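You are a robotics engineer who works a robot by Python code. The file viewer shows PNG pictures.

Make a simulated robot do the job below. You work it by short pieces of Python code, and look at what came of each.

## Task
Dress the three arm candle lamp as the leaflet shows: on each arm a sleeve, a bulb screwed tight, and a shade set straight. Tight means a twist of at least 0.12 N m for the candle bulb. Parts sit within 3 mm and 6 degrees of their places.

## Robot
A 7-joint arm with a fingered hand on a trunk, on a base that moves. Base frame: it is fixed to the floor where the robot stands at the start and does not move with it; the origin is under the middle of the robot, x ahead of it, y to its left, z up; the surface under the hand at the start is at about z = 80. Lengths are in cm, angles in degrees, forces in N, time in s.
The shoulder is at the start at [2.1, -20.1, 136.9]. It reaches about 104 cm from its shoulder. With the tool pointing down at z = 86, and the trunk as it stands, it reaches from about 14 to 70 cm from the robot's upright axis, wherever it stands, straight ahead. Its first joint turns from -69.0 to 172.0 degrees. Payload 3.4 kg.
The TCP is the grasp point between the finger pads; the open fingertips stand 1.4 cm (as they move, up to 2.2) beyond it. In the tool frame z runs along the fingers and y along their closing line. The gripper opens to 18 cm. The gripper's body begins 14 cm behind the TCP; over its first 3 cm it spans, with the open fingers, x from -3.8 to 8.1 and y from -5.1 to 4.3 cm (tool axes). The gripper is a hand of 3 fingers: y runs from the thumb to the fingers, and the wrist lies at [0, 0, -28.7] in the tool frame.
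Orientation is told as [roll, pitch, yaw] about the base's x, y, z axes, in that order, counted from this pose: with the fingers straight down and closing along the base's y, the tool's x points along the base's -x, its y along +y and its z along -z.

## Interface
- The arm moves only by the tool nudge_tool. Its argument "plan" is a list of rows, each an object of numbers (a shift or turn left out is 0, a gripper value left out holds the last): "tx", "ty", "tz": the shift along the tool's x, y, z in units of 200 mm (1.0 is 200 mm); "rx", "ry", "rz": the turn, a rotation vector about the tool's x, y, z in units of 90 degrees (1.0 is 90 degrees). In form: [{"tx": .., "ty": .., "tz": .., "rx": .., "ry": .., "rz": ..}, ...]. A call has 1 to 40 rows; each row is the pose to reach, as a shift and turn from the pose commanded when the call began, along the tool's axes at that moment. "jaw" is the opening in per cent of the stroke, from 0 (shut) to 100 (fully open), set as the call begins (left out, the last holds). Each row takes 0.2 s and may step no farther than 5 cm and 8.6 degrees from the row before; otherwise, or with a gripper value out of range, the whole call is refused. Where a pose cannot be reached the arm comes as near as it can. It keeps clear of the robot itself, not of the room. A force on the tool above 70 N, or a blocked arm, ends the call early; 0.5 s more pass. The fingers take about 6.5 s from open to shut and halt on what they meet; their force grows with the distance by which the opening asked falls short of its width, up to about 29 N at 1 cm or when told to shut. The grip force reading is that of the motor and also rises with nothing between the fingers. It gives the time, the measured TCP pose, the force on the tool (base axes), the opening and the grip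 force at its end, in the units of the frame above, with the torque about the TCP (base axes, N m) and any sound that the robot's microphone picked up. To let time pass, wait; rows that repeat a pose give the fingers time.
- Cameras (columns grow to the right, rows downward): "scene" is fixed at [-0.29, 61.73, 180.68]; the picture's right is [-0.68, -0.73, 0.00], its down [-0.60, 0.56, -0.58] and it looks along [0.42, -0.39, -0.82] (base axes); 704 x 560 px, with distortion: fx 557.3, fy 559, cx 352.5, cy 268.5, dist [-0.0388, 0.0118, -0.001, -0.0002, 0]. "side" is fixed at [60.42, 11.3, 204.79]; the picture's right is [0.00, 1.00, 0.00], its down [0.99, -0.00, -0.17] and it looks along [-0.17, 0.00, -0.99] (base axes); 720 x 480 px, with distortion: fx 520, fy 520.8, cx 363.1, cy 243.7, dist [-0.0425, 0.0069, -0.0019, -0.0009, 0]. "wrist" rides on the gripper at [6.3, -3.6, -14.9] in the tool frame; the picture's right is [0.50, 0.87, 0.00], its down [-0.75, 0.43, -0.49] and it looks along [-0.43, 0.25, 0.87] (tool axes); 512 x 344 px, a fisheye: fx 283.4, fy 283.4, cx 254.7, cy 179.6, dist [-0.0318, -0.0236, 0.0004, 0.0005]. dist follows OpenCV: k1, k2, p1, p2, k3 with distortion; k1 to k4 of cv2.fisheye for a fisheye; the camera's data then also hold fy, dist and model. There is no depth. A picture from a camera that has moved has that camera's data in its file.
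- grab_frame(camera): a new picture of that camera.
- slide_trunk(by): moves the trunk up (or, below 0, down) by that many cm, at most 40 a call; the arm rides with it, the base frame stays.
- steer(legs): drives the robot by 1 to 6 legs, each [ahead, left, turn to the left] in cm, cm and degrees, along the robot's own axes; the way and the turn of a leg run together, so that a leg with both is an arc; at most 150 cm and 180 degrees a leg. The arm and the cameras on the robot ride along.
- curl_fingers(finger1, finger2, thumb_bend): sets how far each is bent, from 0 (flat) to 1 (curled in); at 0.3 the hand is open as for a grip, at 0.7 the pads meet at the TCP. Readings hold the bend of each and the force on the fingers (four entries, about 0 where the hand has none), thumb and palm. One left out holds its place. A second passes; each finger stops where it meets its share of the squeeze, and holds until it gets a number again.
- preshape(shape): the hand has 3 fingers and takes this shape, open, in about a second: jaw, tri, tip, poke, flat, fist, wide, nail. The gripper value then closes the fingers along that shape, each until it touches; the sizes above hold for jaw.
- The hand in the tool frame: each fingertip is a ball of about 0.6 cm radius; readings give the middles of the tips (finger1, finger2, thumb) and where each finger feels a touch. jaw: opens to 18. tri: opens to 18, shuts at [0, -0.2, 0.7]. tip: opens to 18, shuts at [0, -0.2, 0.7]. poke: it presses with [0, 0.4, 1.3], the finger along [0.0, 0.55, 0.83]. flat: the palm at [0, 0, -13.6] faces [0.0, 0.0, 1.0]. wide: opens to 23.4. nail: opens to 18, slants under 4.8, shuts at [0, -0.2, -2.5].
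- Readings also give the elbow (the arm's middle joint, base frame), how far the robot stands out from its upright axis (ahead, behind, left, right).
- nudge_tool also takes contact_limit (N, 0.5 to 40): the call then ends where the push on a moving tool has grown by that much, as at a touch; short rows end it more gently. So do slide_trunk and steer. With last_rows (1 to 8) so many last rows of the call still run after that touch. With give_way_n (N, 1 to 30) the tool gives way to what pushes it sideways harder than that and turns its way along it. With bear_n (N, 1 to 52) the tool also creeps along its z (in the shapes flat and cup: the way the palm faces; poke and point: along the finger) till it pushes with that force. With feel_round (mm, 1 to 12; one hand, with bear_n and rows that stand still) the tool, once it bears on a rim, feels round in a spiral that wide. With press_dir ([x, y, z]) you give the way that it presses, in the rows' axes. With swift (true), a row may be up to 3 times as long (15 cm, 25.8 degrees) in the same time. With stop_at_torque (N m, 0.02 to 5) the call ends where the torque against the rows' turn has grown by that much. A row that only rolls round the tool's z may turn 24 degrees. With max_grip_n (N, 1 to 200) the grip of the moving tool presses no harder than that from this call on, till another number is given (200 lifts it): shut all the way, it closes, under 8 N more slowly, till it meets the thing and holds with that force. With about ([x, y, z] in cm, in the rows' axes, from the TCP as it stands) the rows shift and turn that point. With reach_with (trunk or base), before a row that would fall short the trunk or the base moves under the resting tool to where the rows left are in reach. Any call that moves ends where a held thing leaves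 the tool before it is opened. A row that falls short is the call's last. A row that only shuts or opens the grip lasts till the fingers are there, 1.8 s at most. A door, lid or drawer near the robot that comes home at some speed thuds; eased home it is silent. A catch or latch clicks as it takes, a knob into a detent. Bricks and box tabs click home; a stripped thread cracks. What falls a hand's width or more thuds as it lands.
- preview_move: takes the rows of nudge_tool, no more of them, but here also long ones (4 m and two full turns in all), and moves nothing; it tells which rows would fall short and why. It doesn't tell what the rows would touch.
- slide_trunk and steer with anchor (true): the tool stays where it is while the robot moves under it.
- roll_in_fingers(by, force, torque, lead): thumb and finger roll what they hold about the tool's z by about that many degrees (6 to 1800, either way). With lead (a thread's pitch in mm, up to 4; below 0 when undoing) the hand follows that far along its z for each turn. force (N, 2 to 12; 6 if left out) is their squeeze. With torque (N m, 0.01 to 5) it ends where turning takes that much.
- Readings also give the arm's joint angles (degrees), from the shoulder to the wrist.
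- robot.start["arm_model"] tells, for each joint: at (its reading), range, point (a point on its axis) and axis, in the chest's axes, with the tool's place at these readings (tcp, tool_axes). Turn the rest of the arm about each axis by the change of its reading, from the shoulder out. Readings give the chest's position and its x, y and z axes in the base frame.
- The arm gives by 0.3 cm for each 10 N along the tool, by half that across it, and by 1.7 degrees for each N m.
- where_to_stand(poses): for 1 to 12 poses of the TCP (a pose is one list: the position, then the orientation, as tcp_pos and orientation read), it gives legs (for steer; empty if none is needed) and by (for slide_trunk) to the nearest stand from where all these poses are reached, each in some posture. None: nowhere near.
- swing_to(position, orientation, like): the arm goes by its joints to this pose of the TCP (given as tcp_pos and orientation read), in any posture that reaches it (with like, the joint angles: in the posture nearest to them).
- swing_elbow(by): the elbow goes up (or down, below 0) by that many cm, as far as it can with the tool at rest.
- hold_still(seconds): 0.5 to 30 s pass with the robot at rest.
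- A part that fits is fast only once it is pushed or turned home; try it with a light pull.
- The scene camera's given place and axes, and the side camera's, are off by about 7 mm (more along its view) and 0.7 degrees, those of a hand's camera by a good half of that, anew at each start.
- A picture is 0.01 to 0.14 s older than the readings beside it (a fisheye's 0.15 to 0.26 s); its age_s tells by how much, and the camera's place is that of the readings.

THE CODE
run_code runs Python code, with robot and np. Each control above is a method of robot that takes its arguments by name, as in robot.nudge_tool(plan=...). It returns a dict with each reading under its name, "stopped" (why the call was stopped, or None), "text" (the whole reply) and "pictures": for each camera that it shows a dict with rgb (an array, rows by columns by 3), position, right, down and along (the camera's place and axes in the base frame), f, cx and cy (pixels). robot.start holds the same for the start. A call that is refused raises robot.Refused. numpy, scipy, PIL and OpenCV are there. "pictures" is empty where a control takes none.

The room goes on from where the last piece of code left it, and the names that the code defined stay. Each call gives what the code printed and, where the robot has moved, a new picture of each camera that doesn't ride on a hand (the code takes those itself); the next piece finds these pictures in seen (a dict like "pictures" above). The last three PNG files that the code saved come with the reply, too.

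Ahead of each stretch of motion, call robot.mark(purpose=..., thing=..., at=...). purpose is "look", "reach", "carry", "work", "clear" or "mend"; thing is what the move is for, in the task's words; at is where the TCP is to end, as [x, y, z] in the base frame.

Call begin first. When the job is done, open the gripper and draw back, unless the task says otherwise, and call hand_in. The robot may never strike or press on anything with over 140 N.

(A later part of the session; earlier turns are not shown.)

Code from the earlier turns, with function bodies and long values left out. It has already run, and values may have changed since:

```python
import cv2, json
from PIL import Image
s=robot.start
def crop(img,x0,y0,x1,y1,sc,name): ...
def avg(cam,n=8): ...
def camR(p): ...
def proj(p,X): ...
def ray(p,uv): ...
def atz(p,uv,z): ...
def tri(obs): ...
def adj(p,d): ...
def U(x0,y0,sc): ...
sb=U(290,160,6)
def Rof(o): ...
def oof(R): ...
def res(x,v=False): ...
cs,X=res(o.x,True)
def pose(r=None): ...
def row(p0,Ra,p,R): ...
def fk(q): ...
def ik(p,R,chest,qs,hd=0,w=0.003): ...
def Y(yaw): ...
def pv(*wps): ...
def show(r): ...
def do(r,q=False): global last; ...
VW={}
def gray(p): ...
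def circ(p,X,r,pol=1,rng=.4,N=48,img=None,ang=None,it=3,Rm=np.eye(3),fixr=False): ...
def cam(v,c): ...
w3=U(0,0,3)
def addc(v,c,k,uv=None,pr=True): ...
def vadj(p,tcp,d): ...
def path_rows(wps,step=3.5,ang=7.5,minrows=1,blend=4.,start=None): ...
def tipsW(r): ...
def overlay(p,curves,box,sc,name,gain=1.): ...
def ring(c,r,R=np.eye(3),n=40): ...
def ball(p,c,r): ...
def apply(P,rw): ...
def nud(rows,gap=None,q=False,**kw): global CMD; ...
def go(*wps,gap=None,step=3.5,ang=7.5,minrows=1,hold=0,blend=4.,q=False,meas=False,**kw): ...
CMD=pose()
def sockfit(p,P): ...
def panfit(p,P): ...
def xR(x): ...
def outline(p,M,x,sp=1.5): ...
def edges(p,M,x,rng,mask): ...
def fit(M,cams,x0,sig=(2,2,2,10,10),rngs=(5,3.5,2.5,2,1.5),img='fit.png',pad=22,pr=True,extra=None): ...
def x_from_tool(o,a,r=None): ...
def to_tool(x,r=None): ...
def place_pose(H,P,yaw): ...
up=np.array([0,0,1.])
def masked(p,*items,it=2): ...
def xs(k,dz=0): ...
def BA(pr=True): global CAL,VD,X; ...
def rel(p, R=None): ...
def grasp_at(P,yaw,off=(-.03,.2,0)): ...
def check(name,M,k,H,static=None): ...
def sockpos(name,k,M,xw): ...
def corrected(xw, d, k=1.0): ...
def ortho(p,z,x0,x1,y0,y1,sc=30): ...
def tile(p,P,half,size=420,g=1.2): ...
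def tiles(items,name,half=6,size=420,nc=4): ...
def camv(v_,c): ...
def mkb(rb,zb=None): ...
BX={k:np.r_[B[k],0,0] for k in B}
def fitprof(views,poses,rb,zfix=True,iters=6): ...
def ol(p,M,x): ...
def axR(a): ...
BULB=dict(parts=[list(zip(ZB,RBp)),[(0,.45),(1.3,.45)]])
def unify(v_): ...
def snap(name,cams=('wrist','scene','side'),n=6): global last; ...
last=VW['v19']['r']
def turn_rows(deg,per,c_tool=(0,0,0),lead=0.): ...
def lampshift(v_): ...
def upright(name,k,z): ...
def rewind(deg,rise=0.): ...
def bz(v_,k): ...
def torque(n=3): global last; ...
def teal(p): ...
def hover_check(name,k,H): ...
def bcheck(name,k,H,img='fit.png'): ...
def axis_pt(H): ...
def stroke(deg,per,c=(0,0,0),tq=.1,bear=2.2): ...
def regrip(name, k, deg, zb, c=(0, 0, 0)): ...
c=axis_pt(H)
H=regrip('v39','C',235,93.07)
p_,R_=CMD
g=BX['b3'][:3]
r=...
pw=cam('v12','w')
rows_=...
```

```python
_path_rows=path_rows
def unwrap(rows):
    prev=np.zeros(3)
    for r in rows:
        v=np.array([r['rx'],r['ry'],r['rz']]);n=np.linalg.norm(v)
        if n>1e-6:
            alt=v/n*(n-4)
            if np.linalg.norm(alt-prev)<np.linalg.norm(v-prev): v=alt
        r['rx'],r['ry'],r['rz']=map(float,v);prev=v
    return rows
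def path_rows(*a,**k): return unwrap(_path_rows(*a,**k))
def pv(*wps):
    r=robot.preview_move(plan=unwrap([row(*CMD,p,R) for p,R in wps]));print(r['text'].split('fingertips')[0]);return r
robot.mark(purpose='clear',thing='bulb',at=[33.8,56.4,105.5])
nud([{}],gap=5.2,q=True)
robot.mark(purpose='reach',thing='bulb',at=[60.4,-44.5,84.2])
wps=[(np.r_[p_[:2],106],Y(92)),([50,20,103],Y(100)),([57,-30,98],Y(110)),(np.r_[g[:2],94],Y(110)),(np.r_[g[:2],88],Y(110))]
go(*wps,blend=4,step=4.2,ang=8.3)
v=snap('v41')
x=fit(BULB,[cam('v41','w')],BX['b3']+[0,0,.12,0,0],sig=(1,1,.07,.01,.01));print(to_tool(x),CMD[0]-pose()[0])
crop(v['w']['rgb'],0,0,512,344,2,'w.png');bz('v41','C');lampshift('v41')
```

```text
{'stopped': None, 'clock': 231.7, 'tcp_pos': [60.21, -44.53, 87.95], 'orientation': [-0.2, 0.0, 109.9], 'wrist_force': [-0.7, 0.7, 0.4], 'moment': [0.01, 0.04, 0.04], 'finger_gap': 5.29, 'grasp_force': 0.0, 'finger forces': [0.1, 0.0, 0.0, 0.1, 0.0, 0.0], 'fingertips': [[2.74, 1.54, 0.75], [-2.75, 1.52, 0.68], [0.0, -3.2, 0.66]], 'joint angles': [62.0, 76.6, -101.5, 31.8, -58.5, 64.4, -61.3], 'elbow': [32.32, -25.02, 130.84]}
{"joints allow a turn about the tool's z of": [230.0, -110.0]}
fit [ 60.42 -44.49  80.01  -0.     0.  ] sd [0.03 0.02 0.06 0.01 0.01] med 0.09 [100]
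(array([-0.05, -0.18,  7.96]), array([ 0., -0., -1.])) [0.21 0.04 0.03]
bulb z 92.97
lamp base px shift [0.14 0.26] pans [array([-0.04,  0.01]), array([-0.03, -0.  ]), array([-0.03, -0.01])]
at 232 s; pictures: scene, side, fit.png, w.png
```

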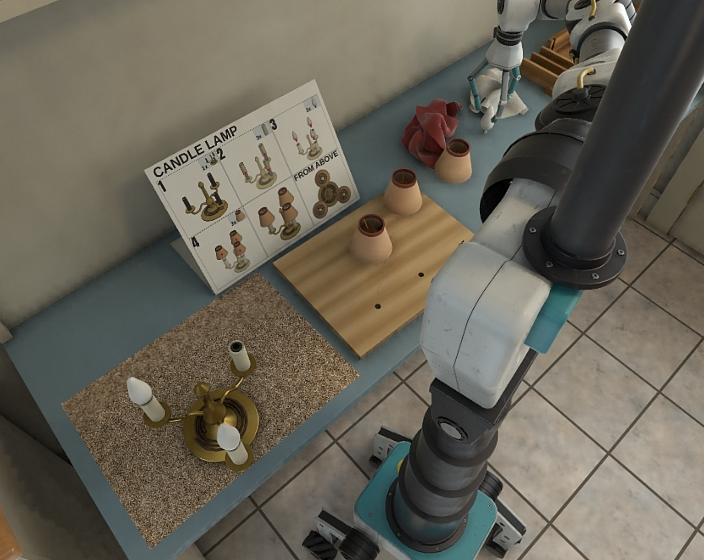

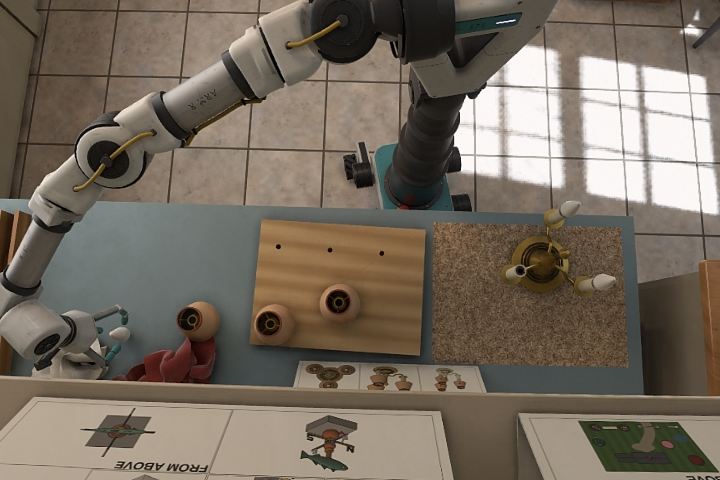

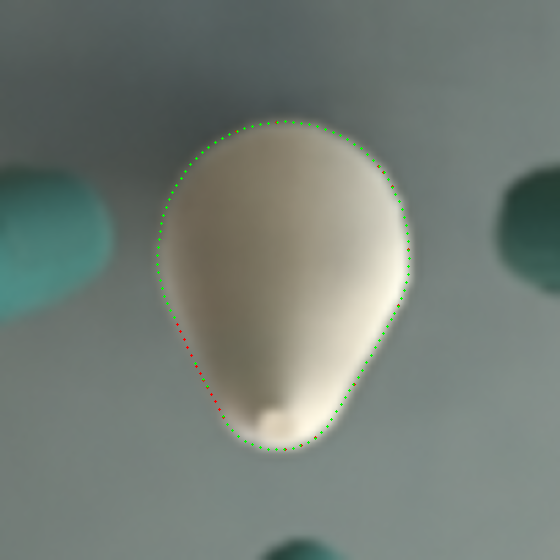

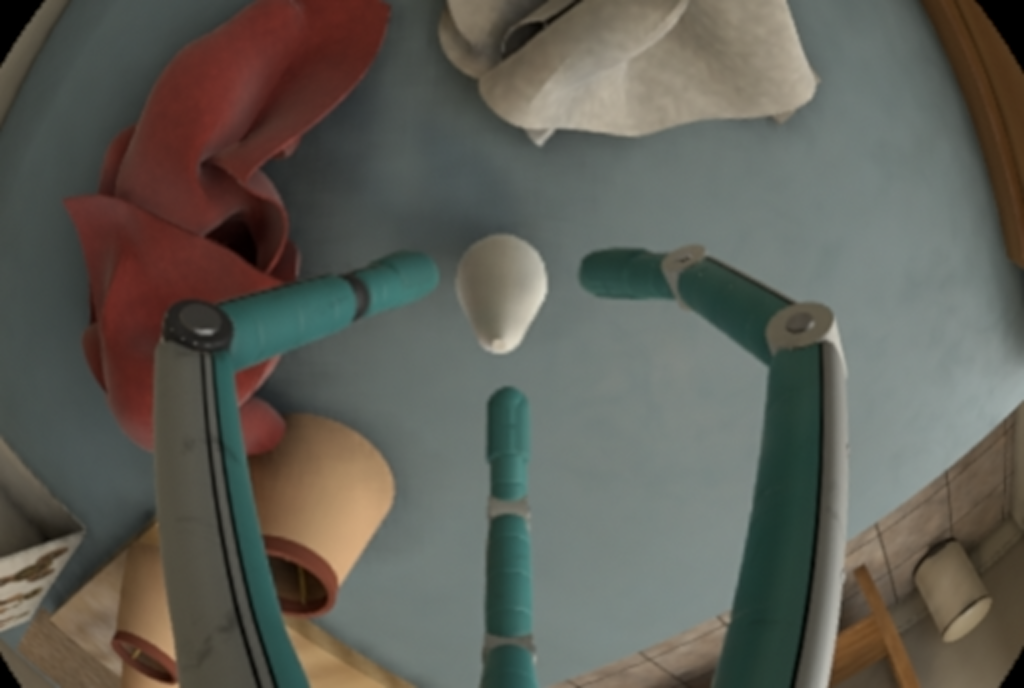

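```python
g=grasp_at(x[:3]+4.25*up,110,off=(0.04,-.03,0))
go(g,gap=4.3,minrows=7,q=True)
v=snap('v42',('wrist',))
x=fit(BULB,[cam('v42','w')],x,sig=(1,1,.07,.01,.01),img=None);H=to_tool(x);print(H)
if np.linalg.norm(H[0][:2]-[.04,-.03])<.17:
    nud([{}],gap=0,max_grip_n=7.5)
    v=snap('v43',('wrist',))
    x=fit(BULB,[cam('v43','w')],x,sig=(1,1,.06,10,10));H=to_tool(x);print(H[0],H[1]*57.3)
```

```text
fit [ 60.61 -44.68  79.96  -0.    -0.  ] sd [0.03 0.02 0.05 0.01 0.01] med 0.13 [124]
(array([ 0.06, -0.09,  4.2 ]), array([-0., -0., -1.]))
{'stopped': None, 'clock': 234.6, 'tcp_pos': [60.53, -44.61, 84.11], 'orientation': [-0.2, 0.0, 109.9], 'wrist_force': [0.3, 0.5, -0.8], 'moment': [-0.01, 0.0, 0.0], 'finger_gap': 3.06, 'grasp_force': 7.5, 'finger forces': [6.9, 7.0, 0.0, 0.1, 7.0, 0.0], 'fingertips': [[1.76, 1.02, 0.8], [-1.82, 0.96, 0.64], [-0.02, -2.08, 0.67]], 'joint angles': [54.8, 71.0, -100.3, 23.5, -51.9, 63.1, -65.7], 'elbow': [34.16, -23.33, 127.76]}
{'mean force': [0.1, 0.11, 0.39], 'touch': [[1.37, 0.92, 0.71], [-1.42, 0.93, 0.78], [-0.01, -1.7, 0.68]], "joints allow a turn about the tool's z of": [240.0, -100.0]}
fit [ 60.65 -44.65  79.96  -1.1   -1.21] sd [0.04 0.04 0.06 0.4  0.41] med 0.14 [108]
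[ 0.04 -0.12  4.21] [  0.77   1.25 -57.28]
at 235 s; pictures: scene, side, fit.png
```

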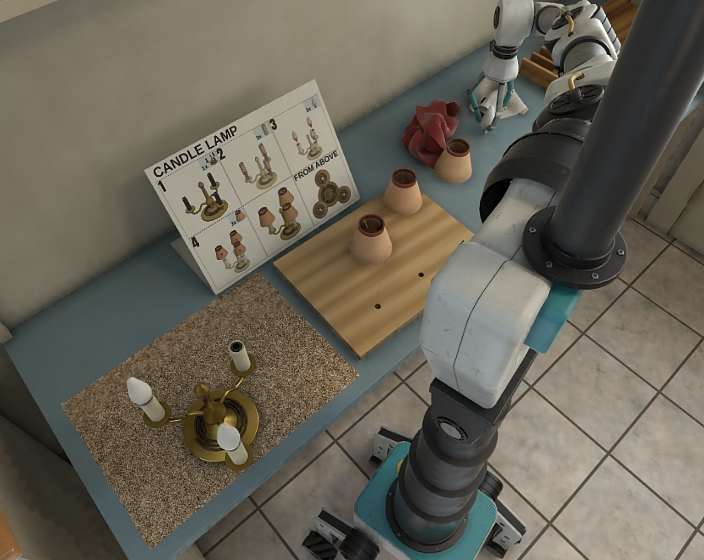

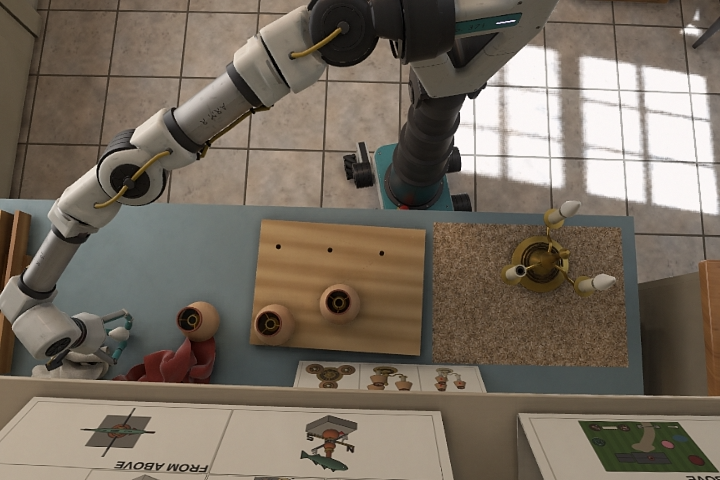

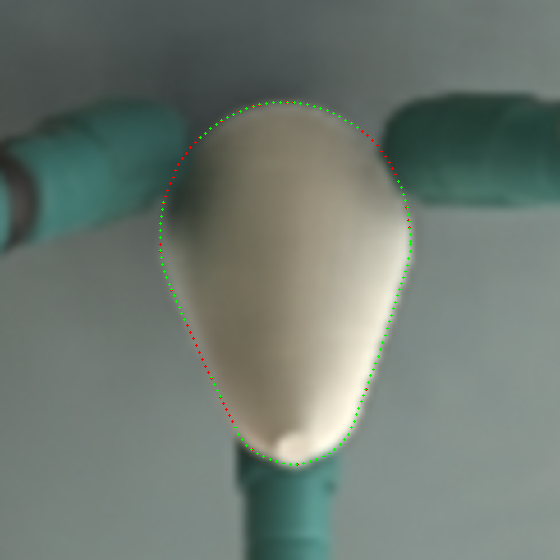

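```python
pA,RA=place_pose(H,X['sockA']+3.8*up,325)
p_,R_=CMD
wps=[(np.r_[p_[:2],96],Y(112)),([57,-30,100],Y(145)),([52,5,102],Y(230)),(pA+2.2*up,RA),(pA,RA)]
r=pv(*wps,(pA-5*up,RA));print(len(path_rows(wps,4,8.3,start=CMD)))
if 'every row' in r['text']:
    robot.mark(purpose='carry',thing='bulb',at=[46.9,45.7,98])
    go(*wps,blend=4,step=4,ang=8.3)
    xw,H,dw,ds=hover_check('v44','A',H)
```

```text
every row is in reach

32
{'stopped': None, 'clock': 242.2, 'tcp_pos': [46.78, 45.49, 102.38], 'orientation': [1.6, 0.7, -35.1], 'wrist_force': [-0.7, -0.1, -0.6], 'moment': [0.05, -0.01, 0.03], 'finger_gap': 3.05, 'grasp_force': 7.4, 'finger forces': [7.4, 7.5, 0.1, 0.0, 6.7, 0.1], 'fingertips': [[1.76, 1.02, 0.8], [-1.82, 0.96, 0.64], [-0.02, -2.08, 0.67]], 'joint angles': [85.9, 13.4, -93.7, 100.9, -95.7, 84.7, -137.1], 'elbow': [54.38, 10.21, 133.77]}
{'touch': [[1.35, 0.83, 0.73], [-1.34, 0.87, 0.6], [-0.05, -1.71, 0.72]], "joints allow a turn about the tool's z of": [320.0, -30.0]}
fit [46.75 45.58 98.2  -0.08 -0.99] sd [0.04 0.04 0.05 0.42 0.4 ] med 0.16 [113]
[ 0.04 -0.04  4.19] [  0.24   0.68 -57.3 ]
hole-bulb [ 0.1  -0.06 -3.68] sleeve [ 0.02 -0.07] scene [0.08 0.04]
at 242 s; pictures: scene, side, fit.png
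```

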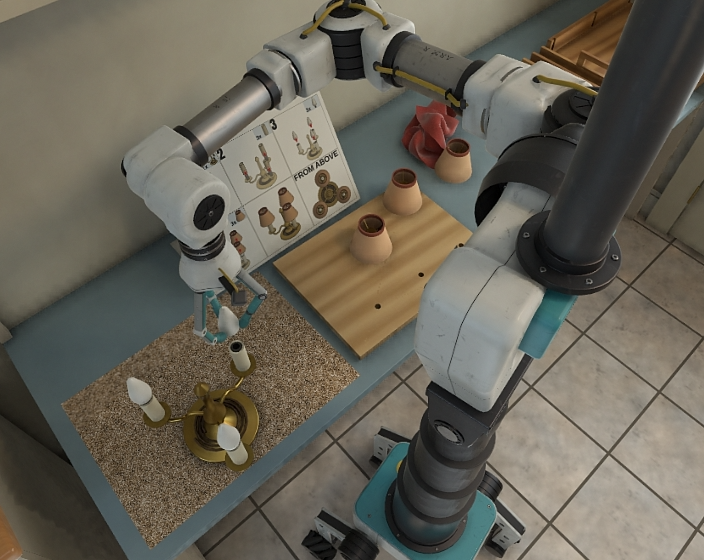

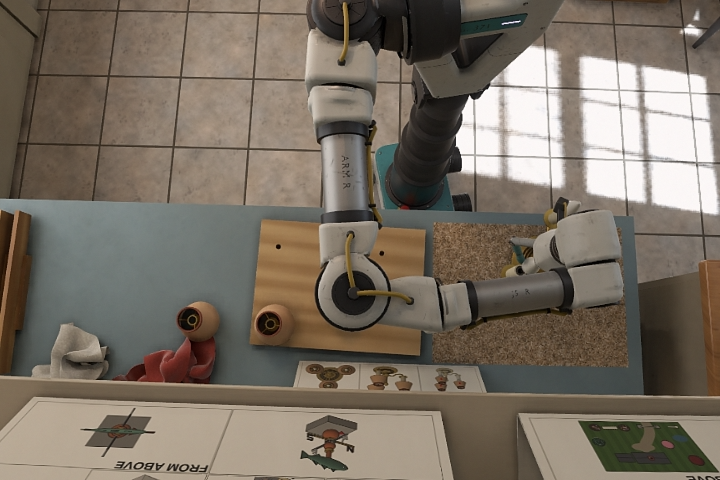

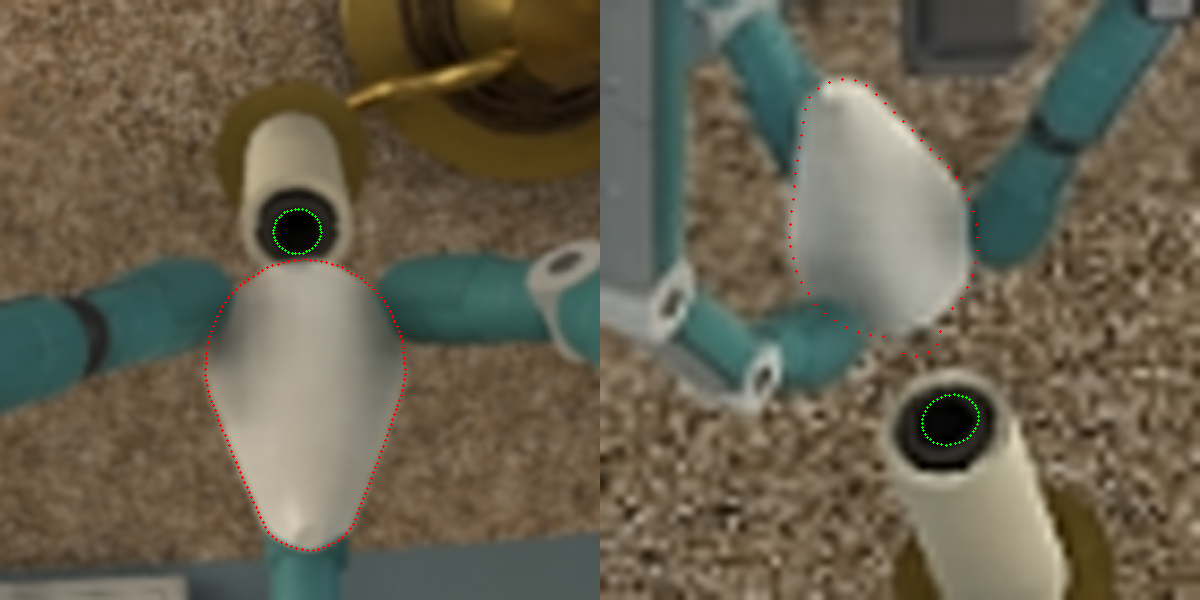

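```python
p_,R_=corrected(xw,(.09,-.02),k=.8)
go((p_-1.7*up,R_),(p_-3.2*up,R_),step=1,blend=.5,q=True)
xw,H=bcheck('v45','A',H,img=None)
d=bcheck.d[1:].mean(0)
if np.linalg.norm(d)<.2:
    p_,R_=corrected(xw,d*.8,k=0)
    go((p_-.2*up,R_),(p_-2.0*up,R_),step=.17,blend=.05,contact_limit=2.5)
    xw,H=bcheck('v46','A',H)
```

```text
bulb [46.9  45.56 95.12  0.26 -0.15] in hand [ 0.05 -0.04  4.18] [  0.2    0.62 -57.3 ]
sleeve,pan,scene [-0.1   0.07] [0.02 0.07] [-0.    0.08] world [-0.01  0.09 -0.61]
{'stopped': "stopped in row 12: the force on the tool changed by as much as was asked; the commanded pose now lies on the row's line, as far along as the tool got", 'clock': 246.6, 'tcp_pos': [46.94, 45.66, 97.84], 'orientation': [0.6, 0.5, -35.1], 'wrist_force': [-1.7, 0.3, 0.7], 'moment': [-0.01, -0.01, -0.01], 'finger_gap': 3.02, 'grasp_force': 7.4, 'finger forces': [7.9, 7.7, 0.0, 0.0, 7.0, 0.0], 'fingertips': [[1.76, 1.02, 0.8], [-1.82, 0.96, 0.64], [-0.02, -2.08, 0.67]], 'joint angles': [82.5, 12.3, -96.6, 98.1, -98.8, 82.3, -138.2], 'elbow': [54.16, 10.77, 131.74]}
{'touch': [[1.52, 0.84, 0.73], [-1.38, 0.89, 0.62], [-0.05, -1.75, 0.76]], "joints allow a turn about the tool's z of": [320.0, -30.0], 'stopped in row 12': "the force on the tool changed by as much as was asked; the commanded pose now lies on the row's line, as far along as the tool got"}
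CMD reset
bulb [46.83 45.72 93.68  0.44  0.07] in hand [ 0.05 -0.05  4.18] [  0.19   0.92 -57.29]
sleeve,pan,scene [-0.09  0.  ] [0.03 0.  ] [ 0.02 -0.  ] world [ 0.06 -0.07  0.83]
at 247 s; pictures: scene, side, fit.png
```

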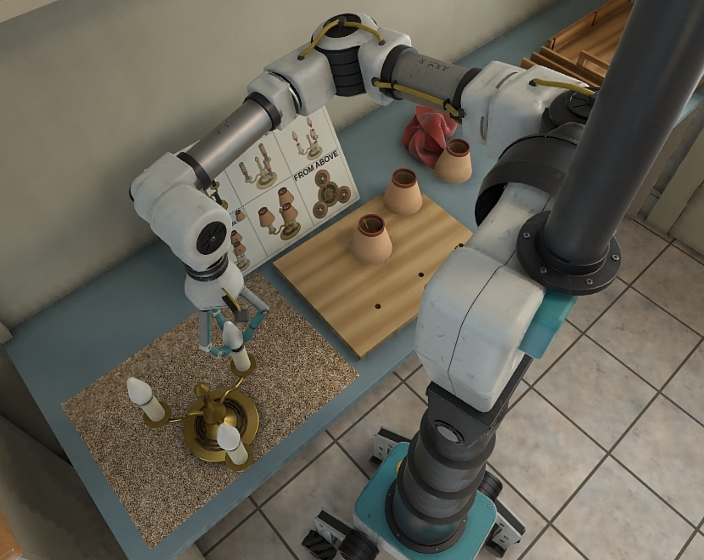

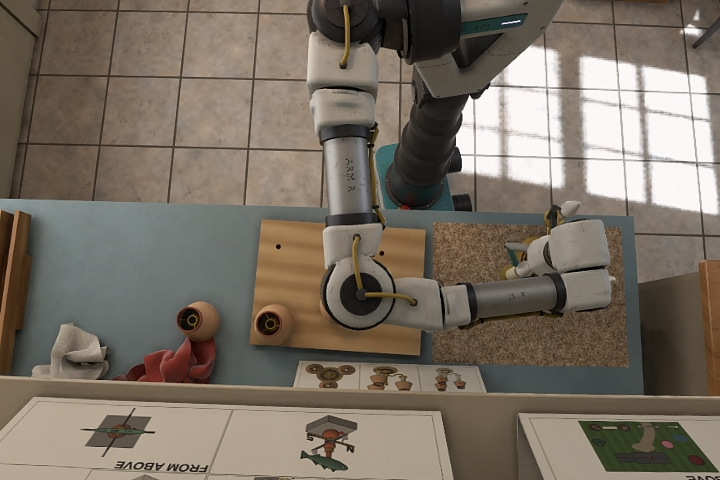

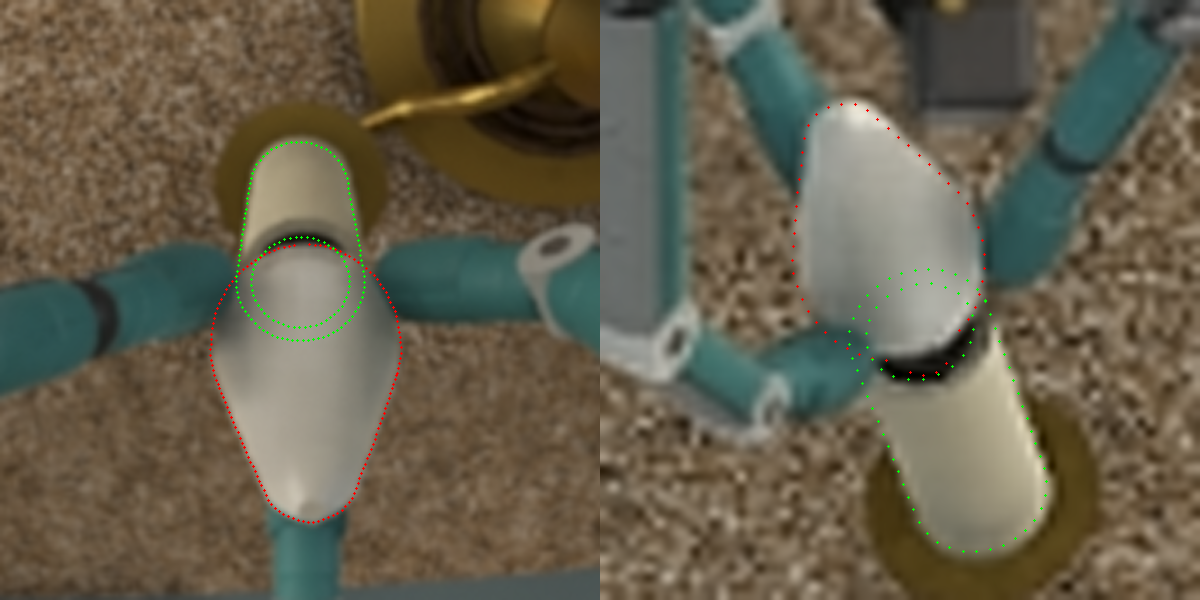

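```python
robot.mark(purpose='work',thing='bulb',at=[46.9,45.7,97.2])
c=axis_pt(H);print(c)
r=stroke(300,8.4,c);assert not r['stopped']
H=regrip('v47','A',305,93.48,c)
r=stroke(305,8.4);assert not r['stopped']
H=regrip('v48','A',305,93.27)
r=stroke(305,8.4);assert not r['stopped']
H=regrip('v49','A',220,93.06)
r=stroke(130,8.4)
if not r['stopped']: r=stroke(52,2.,tq=.175)
torque(4);snap('v50',('wrist','scene'));bz('v50','A');lampshift('v50')
```

```text
[0.06 0.01 0.7 ]
CMD reset
stroke 293 [46.87, 45.73, 97.76] [0.4, 0.7, 25.2] [-0.7, 0.3, 1.8] [-0.04, -0.01, 0.0] [20.0, -330.0] {}
bulb z 93.45
upright fit [46.83 45.67 93.48  0.    0.  ] [0.01 0.   4.2 ]
CMD reset
stroke 299 [46.89, 45.65, 97.51] [0.1, 0.1, 24.7] [0.3, -1.8, 2.2] [-0.01, -0.01, 0.0] [20.0, -330.0] {}
bulb z 93.27
upright fit [46.95 45.71 93.3   0.   -0.  ] [-0.05 -0.05  4.33]
CMD reset
stroke 299 [46.87, 45.79, 97.33] [-0.1, -0.2, 25.1] [-0.9, -1.2, 1.7] [-0.01, 0.02, 0.05] [20.0, -330.0] {}
bulb z 93.06
upright fit [46.92 45.65 93.09  0.   -0.  ] [-0.03  0.09  4.37]
CMD reset
stroke 128 [46.92, 45.71, 97.35] [-0.1, -0.1, 114.7] [0.2, -1.7, 2.7] [0.0, 0.01, 0.05] [110.0, -240.0] {}
{'stopped': 'stopped in row 24: the torque grew by the amount asked; the commanded pose is now the measured one', 'clock': 300.1, 'tcp_pos': [46.91, 45.62, 97.35], 'orientation': [0.1, -0.1, 69.7], 'wrist_force': [-1.0, 0.0, 0.5], 'moment': [-0.01, 0.04, 0.18], 'finger_gap': 3.27, 'grasp_force': 7.4, 'finger forces': [5.9, 7.1, 0.1, 0.1, 6.7, 0.0], 'fingertips': [[1.62, 0.96, 0.77], [-1.81, 1.14, 0.67], [-0.04, -2.02, 0.52]], 'joint angles': [68.3, 12.2, -81.2, 98.0, -110.7, 96.5, 113.3], 'elbow': [51.88, 10.65, 123.33]}
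{'touch': [[1.33, 0.82, 0.71], [-1.54, 0.81, 0.73], [0.02, -1.75, 0.61]], "joints allow a turn about the tool's z of": [70.0, -290.0], 'stopped in row 24': 'the torque grew by the amount asked; the commanded pose is now the measured one'}
CMD reset
stroke 44 [46.91, 45.62, 97.35] [0.1, -0.1, 69.7] [-1.0, 0.0, 0.5] [-0.01, 0.04, 0.18] [70.0, -290.0] {'stopped in row 24': 'the torque grew by the amount asked; the commanded pose is now the measured one'}
torque [0.17, 0.17, 0.15, 0.18] {'mean force': [-1.23, -0.26, 0.51]}
bulb z 92.97
lamp base px shift [0.15 0.2 ] pans [array([-0.04,  0.01]), array([-0.03,  0.  ]), array([ 0.  , -0.01])]
at 302 s; pictures: scene, side
```

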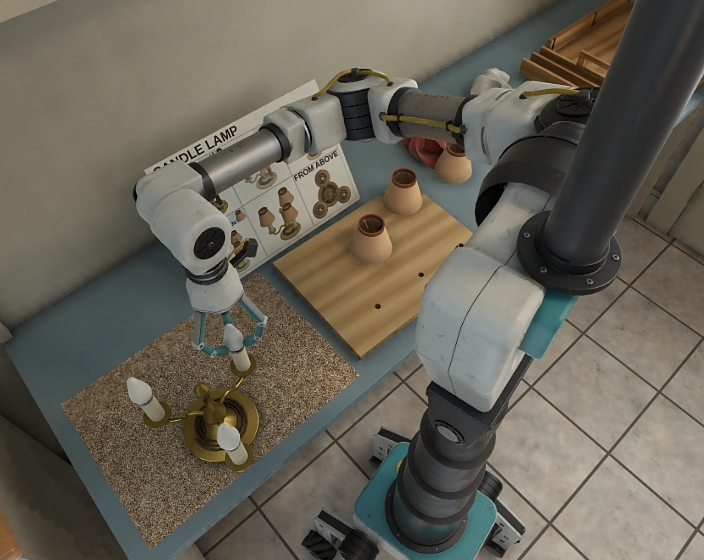

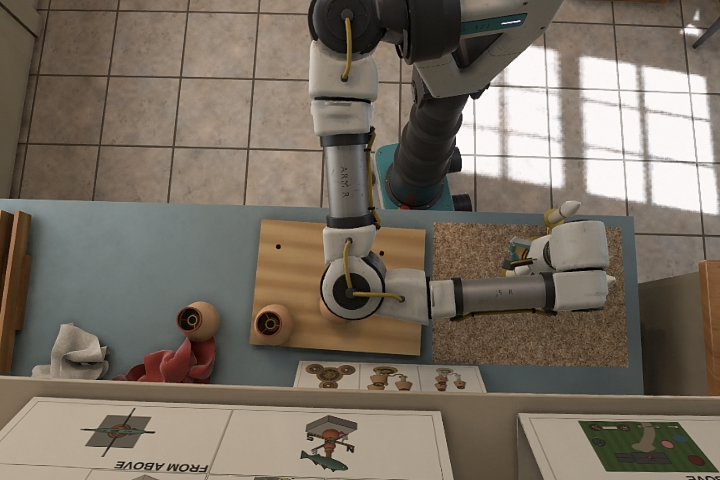

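```python
SHD=dict(parts=[[(0,4.7),(3.5,3.72),(7.0,2.75)],[(7.0,2.85),(7.65,2.85)]],rims=[(7.65,2.45)])
SV=[('v1','w','sh1'),('v9','w','sh1'),('v0','s','sh1'),('v2','w','sh2'),('v0','w','sh3'),('v0','d','sh1')]
tiles([(camv(v_,c),X[k]-3*up,[ol(camv(v_,c),SHD,xs(k,-7.65))[::2]]) for v_,c,k in SV],'a.png',half=7,size=560,nc=3)
tiles([(camv(v_,c),X[k]-3*up,[]) for v_,c,k in [('v3','w','sh2'),('v12','w','sh2'),('v43','w','sh3')]],'b.png',half=7,size=560,nc=3)
crop(VW['v1']['w']['rgb']*1.3,0,130,70,310,7,'c.png')
```

```text
at 302 s; pictures: a.png, b.png, c.png
```

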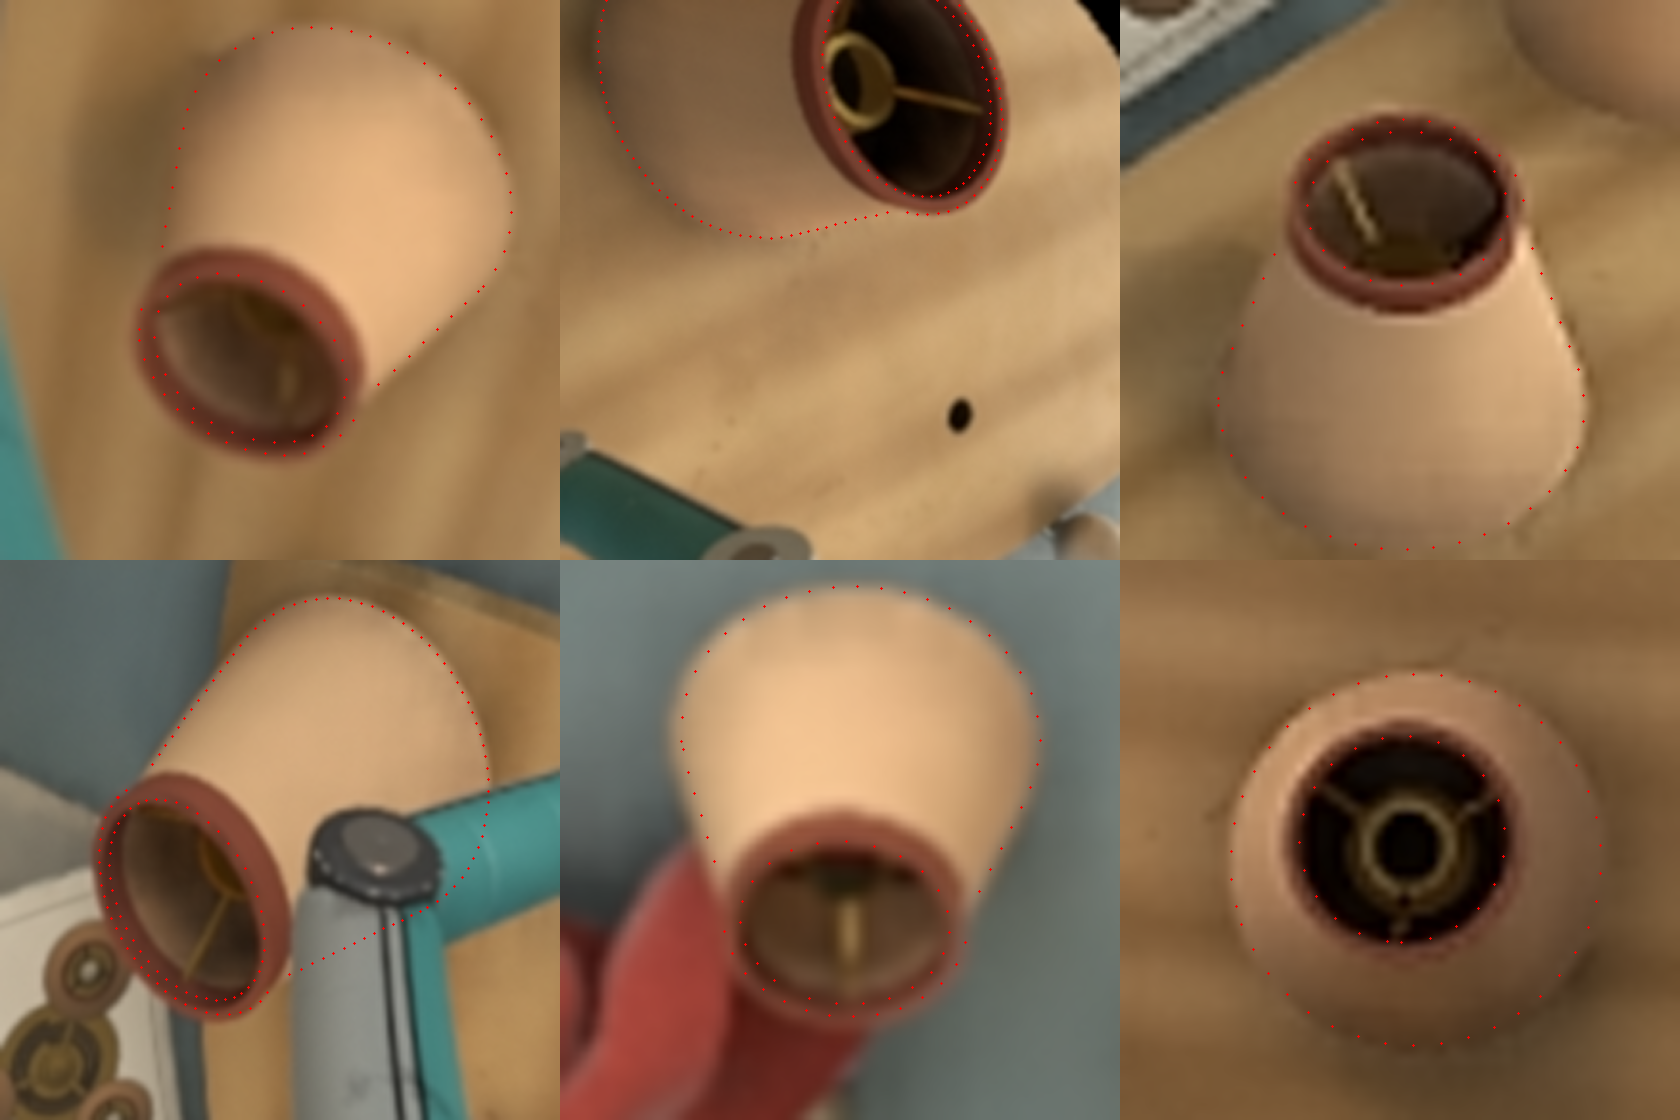

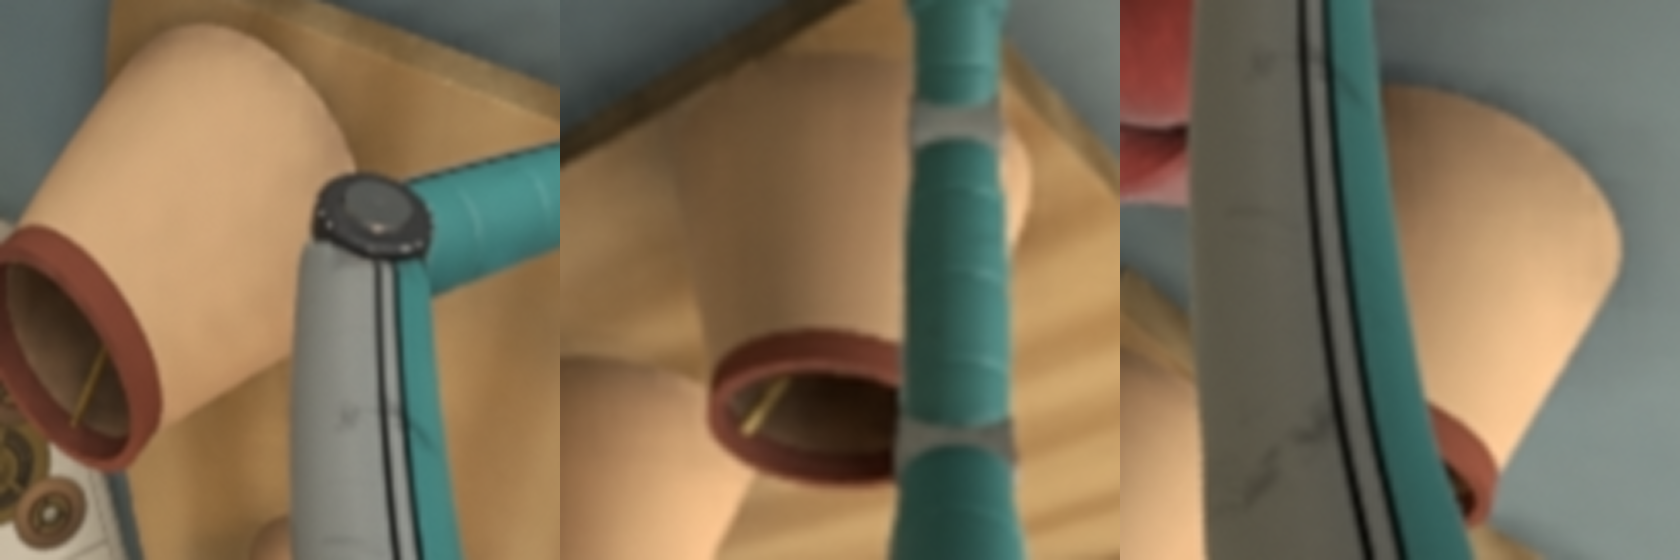

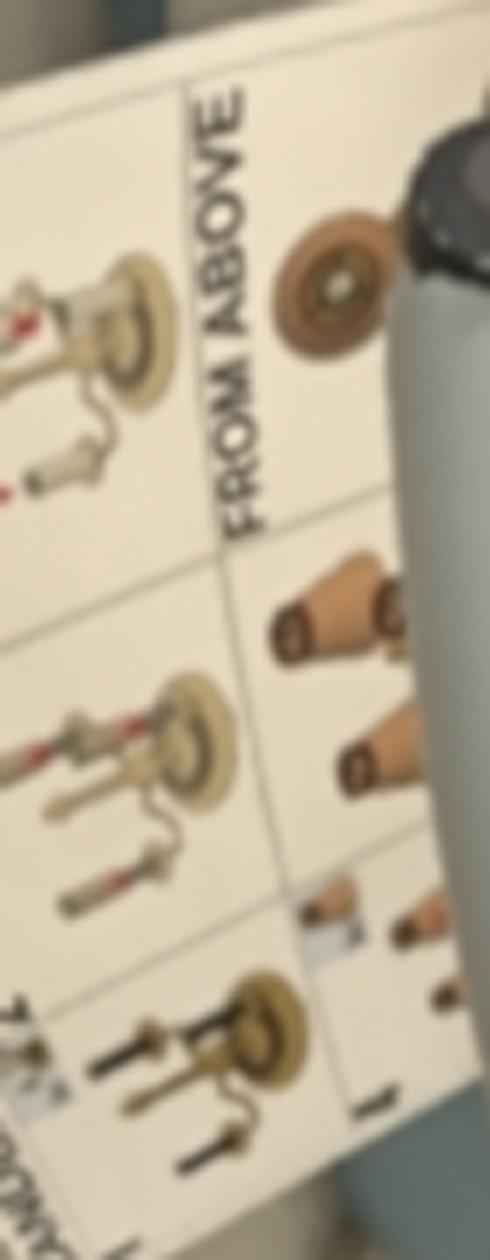

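```python
SHD=dict(parts=[[(0,4.72),(3.5,3.74),(6.9,2.78)],[(6.9,2.9),(7.65,2.9)]],rims=[])
SX={}
for k,vs_ in dict(sh1=[('v1','w'),('v9','w'),('v0','s'),('v0','d'),('v0','w')],sh2=[('v2','w'),('v3','w'),('v0','s'),('v0','d'),('v0','w')],sh3=[('v0','s'),('v0','d'),('v0','w'),('v41','w')]).items():
    SX[k]=fit(SHD,[camv(*a) for a in vs_],xs(k,-7.65),sig=(1,1,.3,.01,.01),rngs=(3,2,1.5),img=None)
p_,R_=CMD;g=SX['sh1'][:3]
wps=[(np.r_[p_[:2],106],Y(72)),([52,15,101],Y(90)),(np.r_[g[:2],97],Y(95)),(np.r_[g[:2],92.5],Y(95))]
r=pv(*wps,(np.r_[g[:2],89.5],Y(95)),(np.r_[g[:2],97],Y(95)),([52,34,113],Y(95)),([49.6,62.4,113],Y(95)),([49.6,62.4,102],Y(95)))
if 'every row' in r['text']:
    robot.mark(purpose='clear',thing='bulb',at=[46.9,45.7,106])
    nud([{}],gap=5,q=True)
    robot.mark(purpose='reach',thing='shade',at=[53.1,6.2,89.5])
    go(*wps,gap=7.8,blend=4,step=4)
    v=snap('v51')
    x=fit(SHD,[cam('v51','w')],SX['sh1'],sig=(1,1,.1,.01,.01));print(to_tool(x),CMD[0]-pose()[0])
    crop(v['w']['rgb'],0,0,512,344,3,'w.png');[bz('v51',k) for k in 'ABC'];lampshift('v51')
```

```text
fit [53.13  6.12 81.84  0.   -0.  ] sd [0.02 0.02 0.03 0.01 0.01] med 0.16 [100, 59, 56, 55, 74]
fit [57.89 -9.18 81.71 -0.    0.  ] sd [0.03 0.02 0.04 0.01 0.01] med 0.22 [152, 151, 69, 35, 91]
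fit [ 57.12 -27.37  80.12  -0.     0.  ] sd [0.03 0.03 0.04 0.01 0.01] med 0.27 [78, 73, 98, 121]
every row is in reach

{'stopped': None, 'clock': 307.0, 'tcp_pos': [53.0, 6.05, 92.45], 'orientation': [0.1, 0.1, 94.8], 'wrist_force': [-0.9, -0.4, -0.1], 'moment': [0.0, -0.01, 0.02], 'finger_gap': 7.77, 'grasp_force': 0.1, 'finger forces': [0.0, 0.0, 0.0, 0.0, 0.1, 0.1], 'fingertips': [[3.92, 2.16, 0.68], [-3.9, 2.26, 0.65], [0.0, -4.46, 0.67]], 'joint angles': [61.0, 71.6, -80.4, 114.8, -106.3, 77.7, 49.4], 'elbow': [35.42, -23.5, 130.21]}
{"joints allow a turn about the tool's z of": [120.0, -220.0]}
fit [53.31  6.07 81.9   0.   -0.  ] sd [0.03 0.03 0.06 0.01 0.01] med 0.13 [170]
(array([-0.  , -0.22, 10.62]), array([ 0.,  0., -1.])) [ 0.03  0.06 -0.02]
bulb z 92.95
bulb z 92.97
bulb z 92.97
lamp base px shift [0.09 0.27] pans [array([-0.05,  0.01]), array([-0.03,  0.  ]), array([ 0.  , -0.01])]
at 307 s; pictures: scene, side, fit.png, w.png
```

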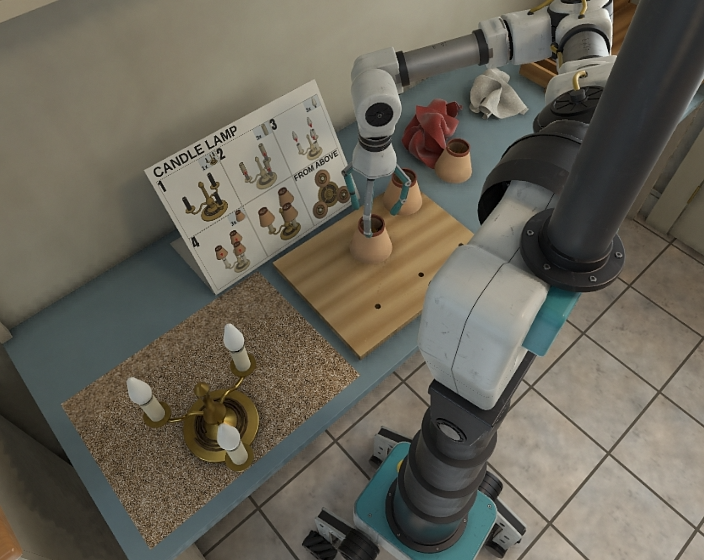

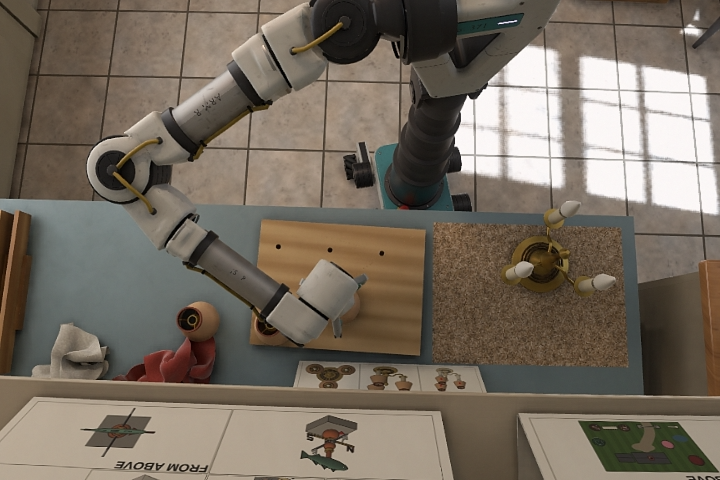

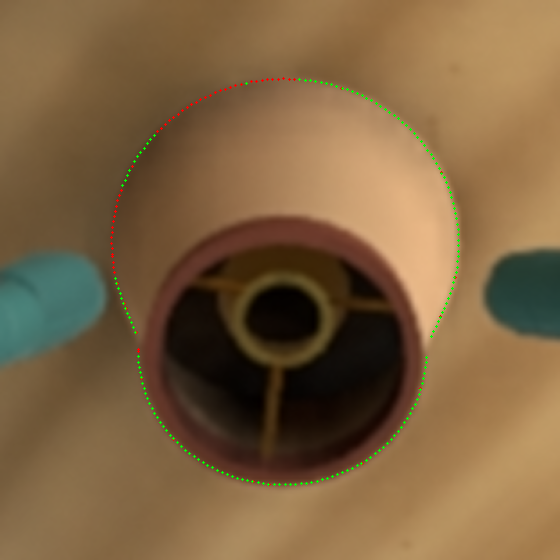

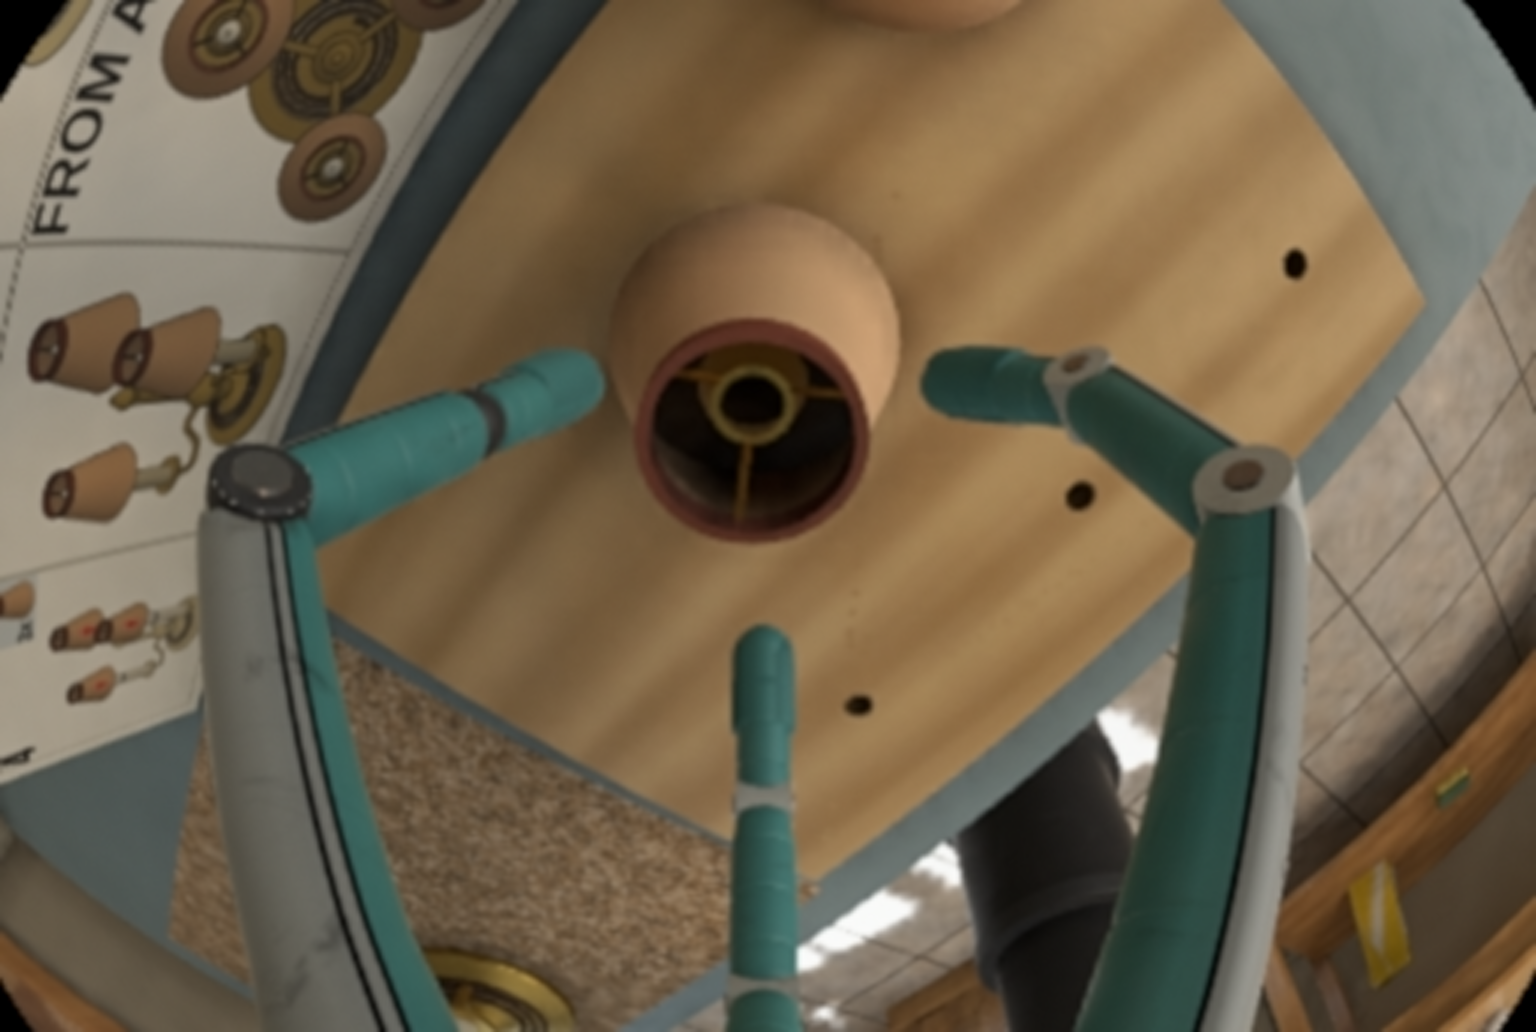

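```python
pw=dict(cam('v51','w'));pw['rgb']=avg('wrist',20)['rgb']
c1,_=tri([(pw,w3(332,168)),(cam('v0','s'),sb(181,298))]);c2,_=tri([(pw,w3(227,34)),(cam('v0','s'),sb(194,110))]);print(c1,c2)
e1=X['bc3']*0+np.array([-.028,-1,0]);e1/=np.linalg.norm(e1);e2=c2-c1;e2-=e1*(e1@e2);e2/=np.linalg.norm(e2)
def rect(p,sc=50):
    a,b=np.meshgrid(np.arange(-3,10,1/sc),np.arange(10,-3,-1/sc));uv=proj(p,c1+a.reshape(-1,1)*e1+b.reshape(-1,1)*e2).astype(np.float32)
    im=cv2.remap(p['rgb'],uv[:,0].reshape(a.shape),uv[:,1].reshape(a.shape),cv2.INTER_CUBIC);return (im*2.2-cv2.GaussianBlur(im,(0,0),8)*1.2)*1.6
Image.fromarray(np.clip(np.hstack([rect(pw),rect(cam('v2','w'))]),0,255).astype(np.uint8)).save('a.png')
for uv in ((742,510),(680,378),(840,394)):
    d=atz(pw,w3(*uv),88.6)-x[:3];print(np.degrees(np.arctan2(d[1],d[0]))%120)
for z in (86.6,87,87.4): print(circ(pw,np.r_[x[:2],z],1.2,pol=-1,rng=.2,ang=np.linspace(30,220,30)))
ctr=np.mean([X['sock'+k] for k in 'ABC'],0)
print([np.degrees(np.arctan2(*(X['sock'+k]-ctr)[1::-1]))%120 for k in 'ABC'])
```

```text
[68.41  7.82 83.15] [71.34  4.13 88.66]
118.46161416942589
0.23096134690384001
114.43937723278745
(array([53.24,  6.21, 86.6 ]), np.float64(1.2551978196187241), np.float64(0.035680742781727795), array([250.16, 133.47]))
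(array([53.31,  6.09, 87.  ]), np.float64(1.2307791365138863), np.float64(0.03344646924379613), array([250.17, 133.49]))
(array([53.39,  5.97, 87.4 ]), np.float64(1.2069701333674494), np.float64(0.03331187476162166), array([250.17, 133.51]))
[np.float64(50.72452236210208), np.float64(50.76292049210697), np.float64(50.7373614625204)]
at 307 s; pictures: a.png
```

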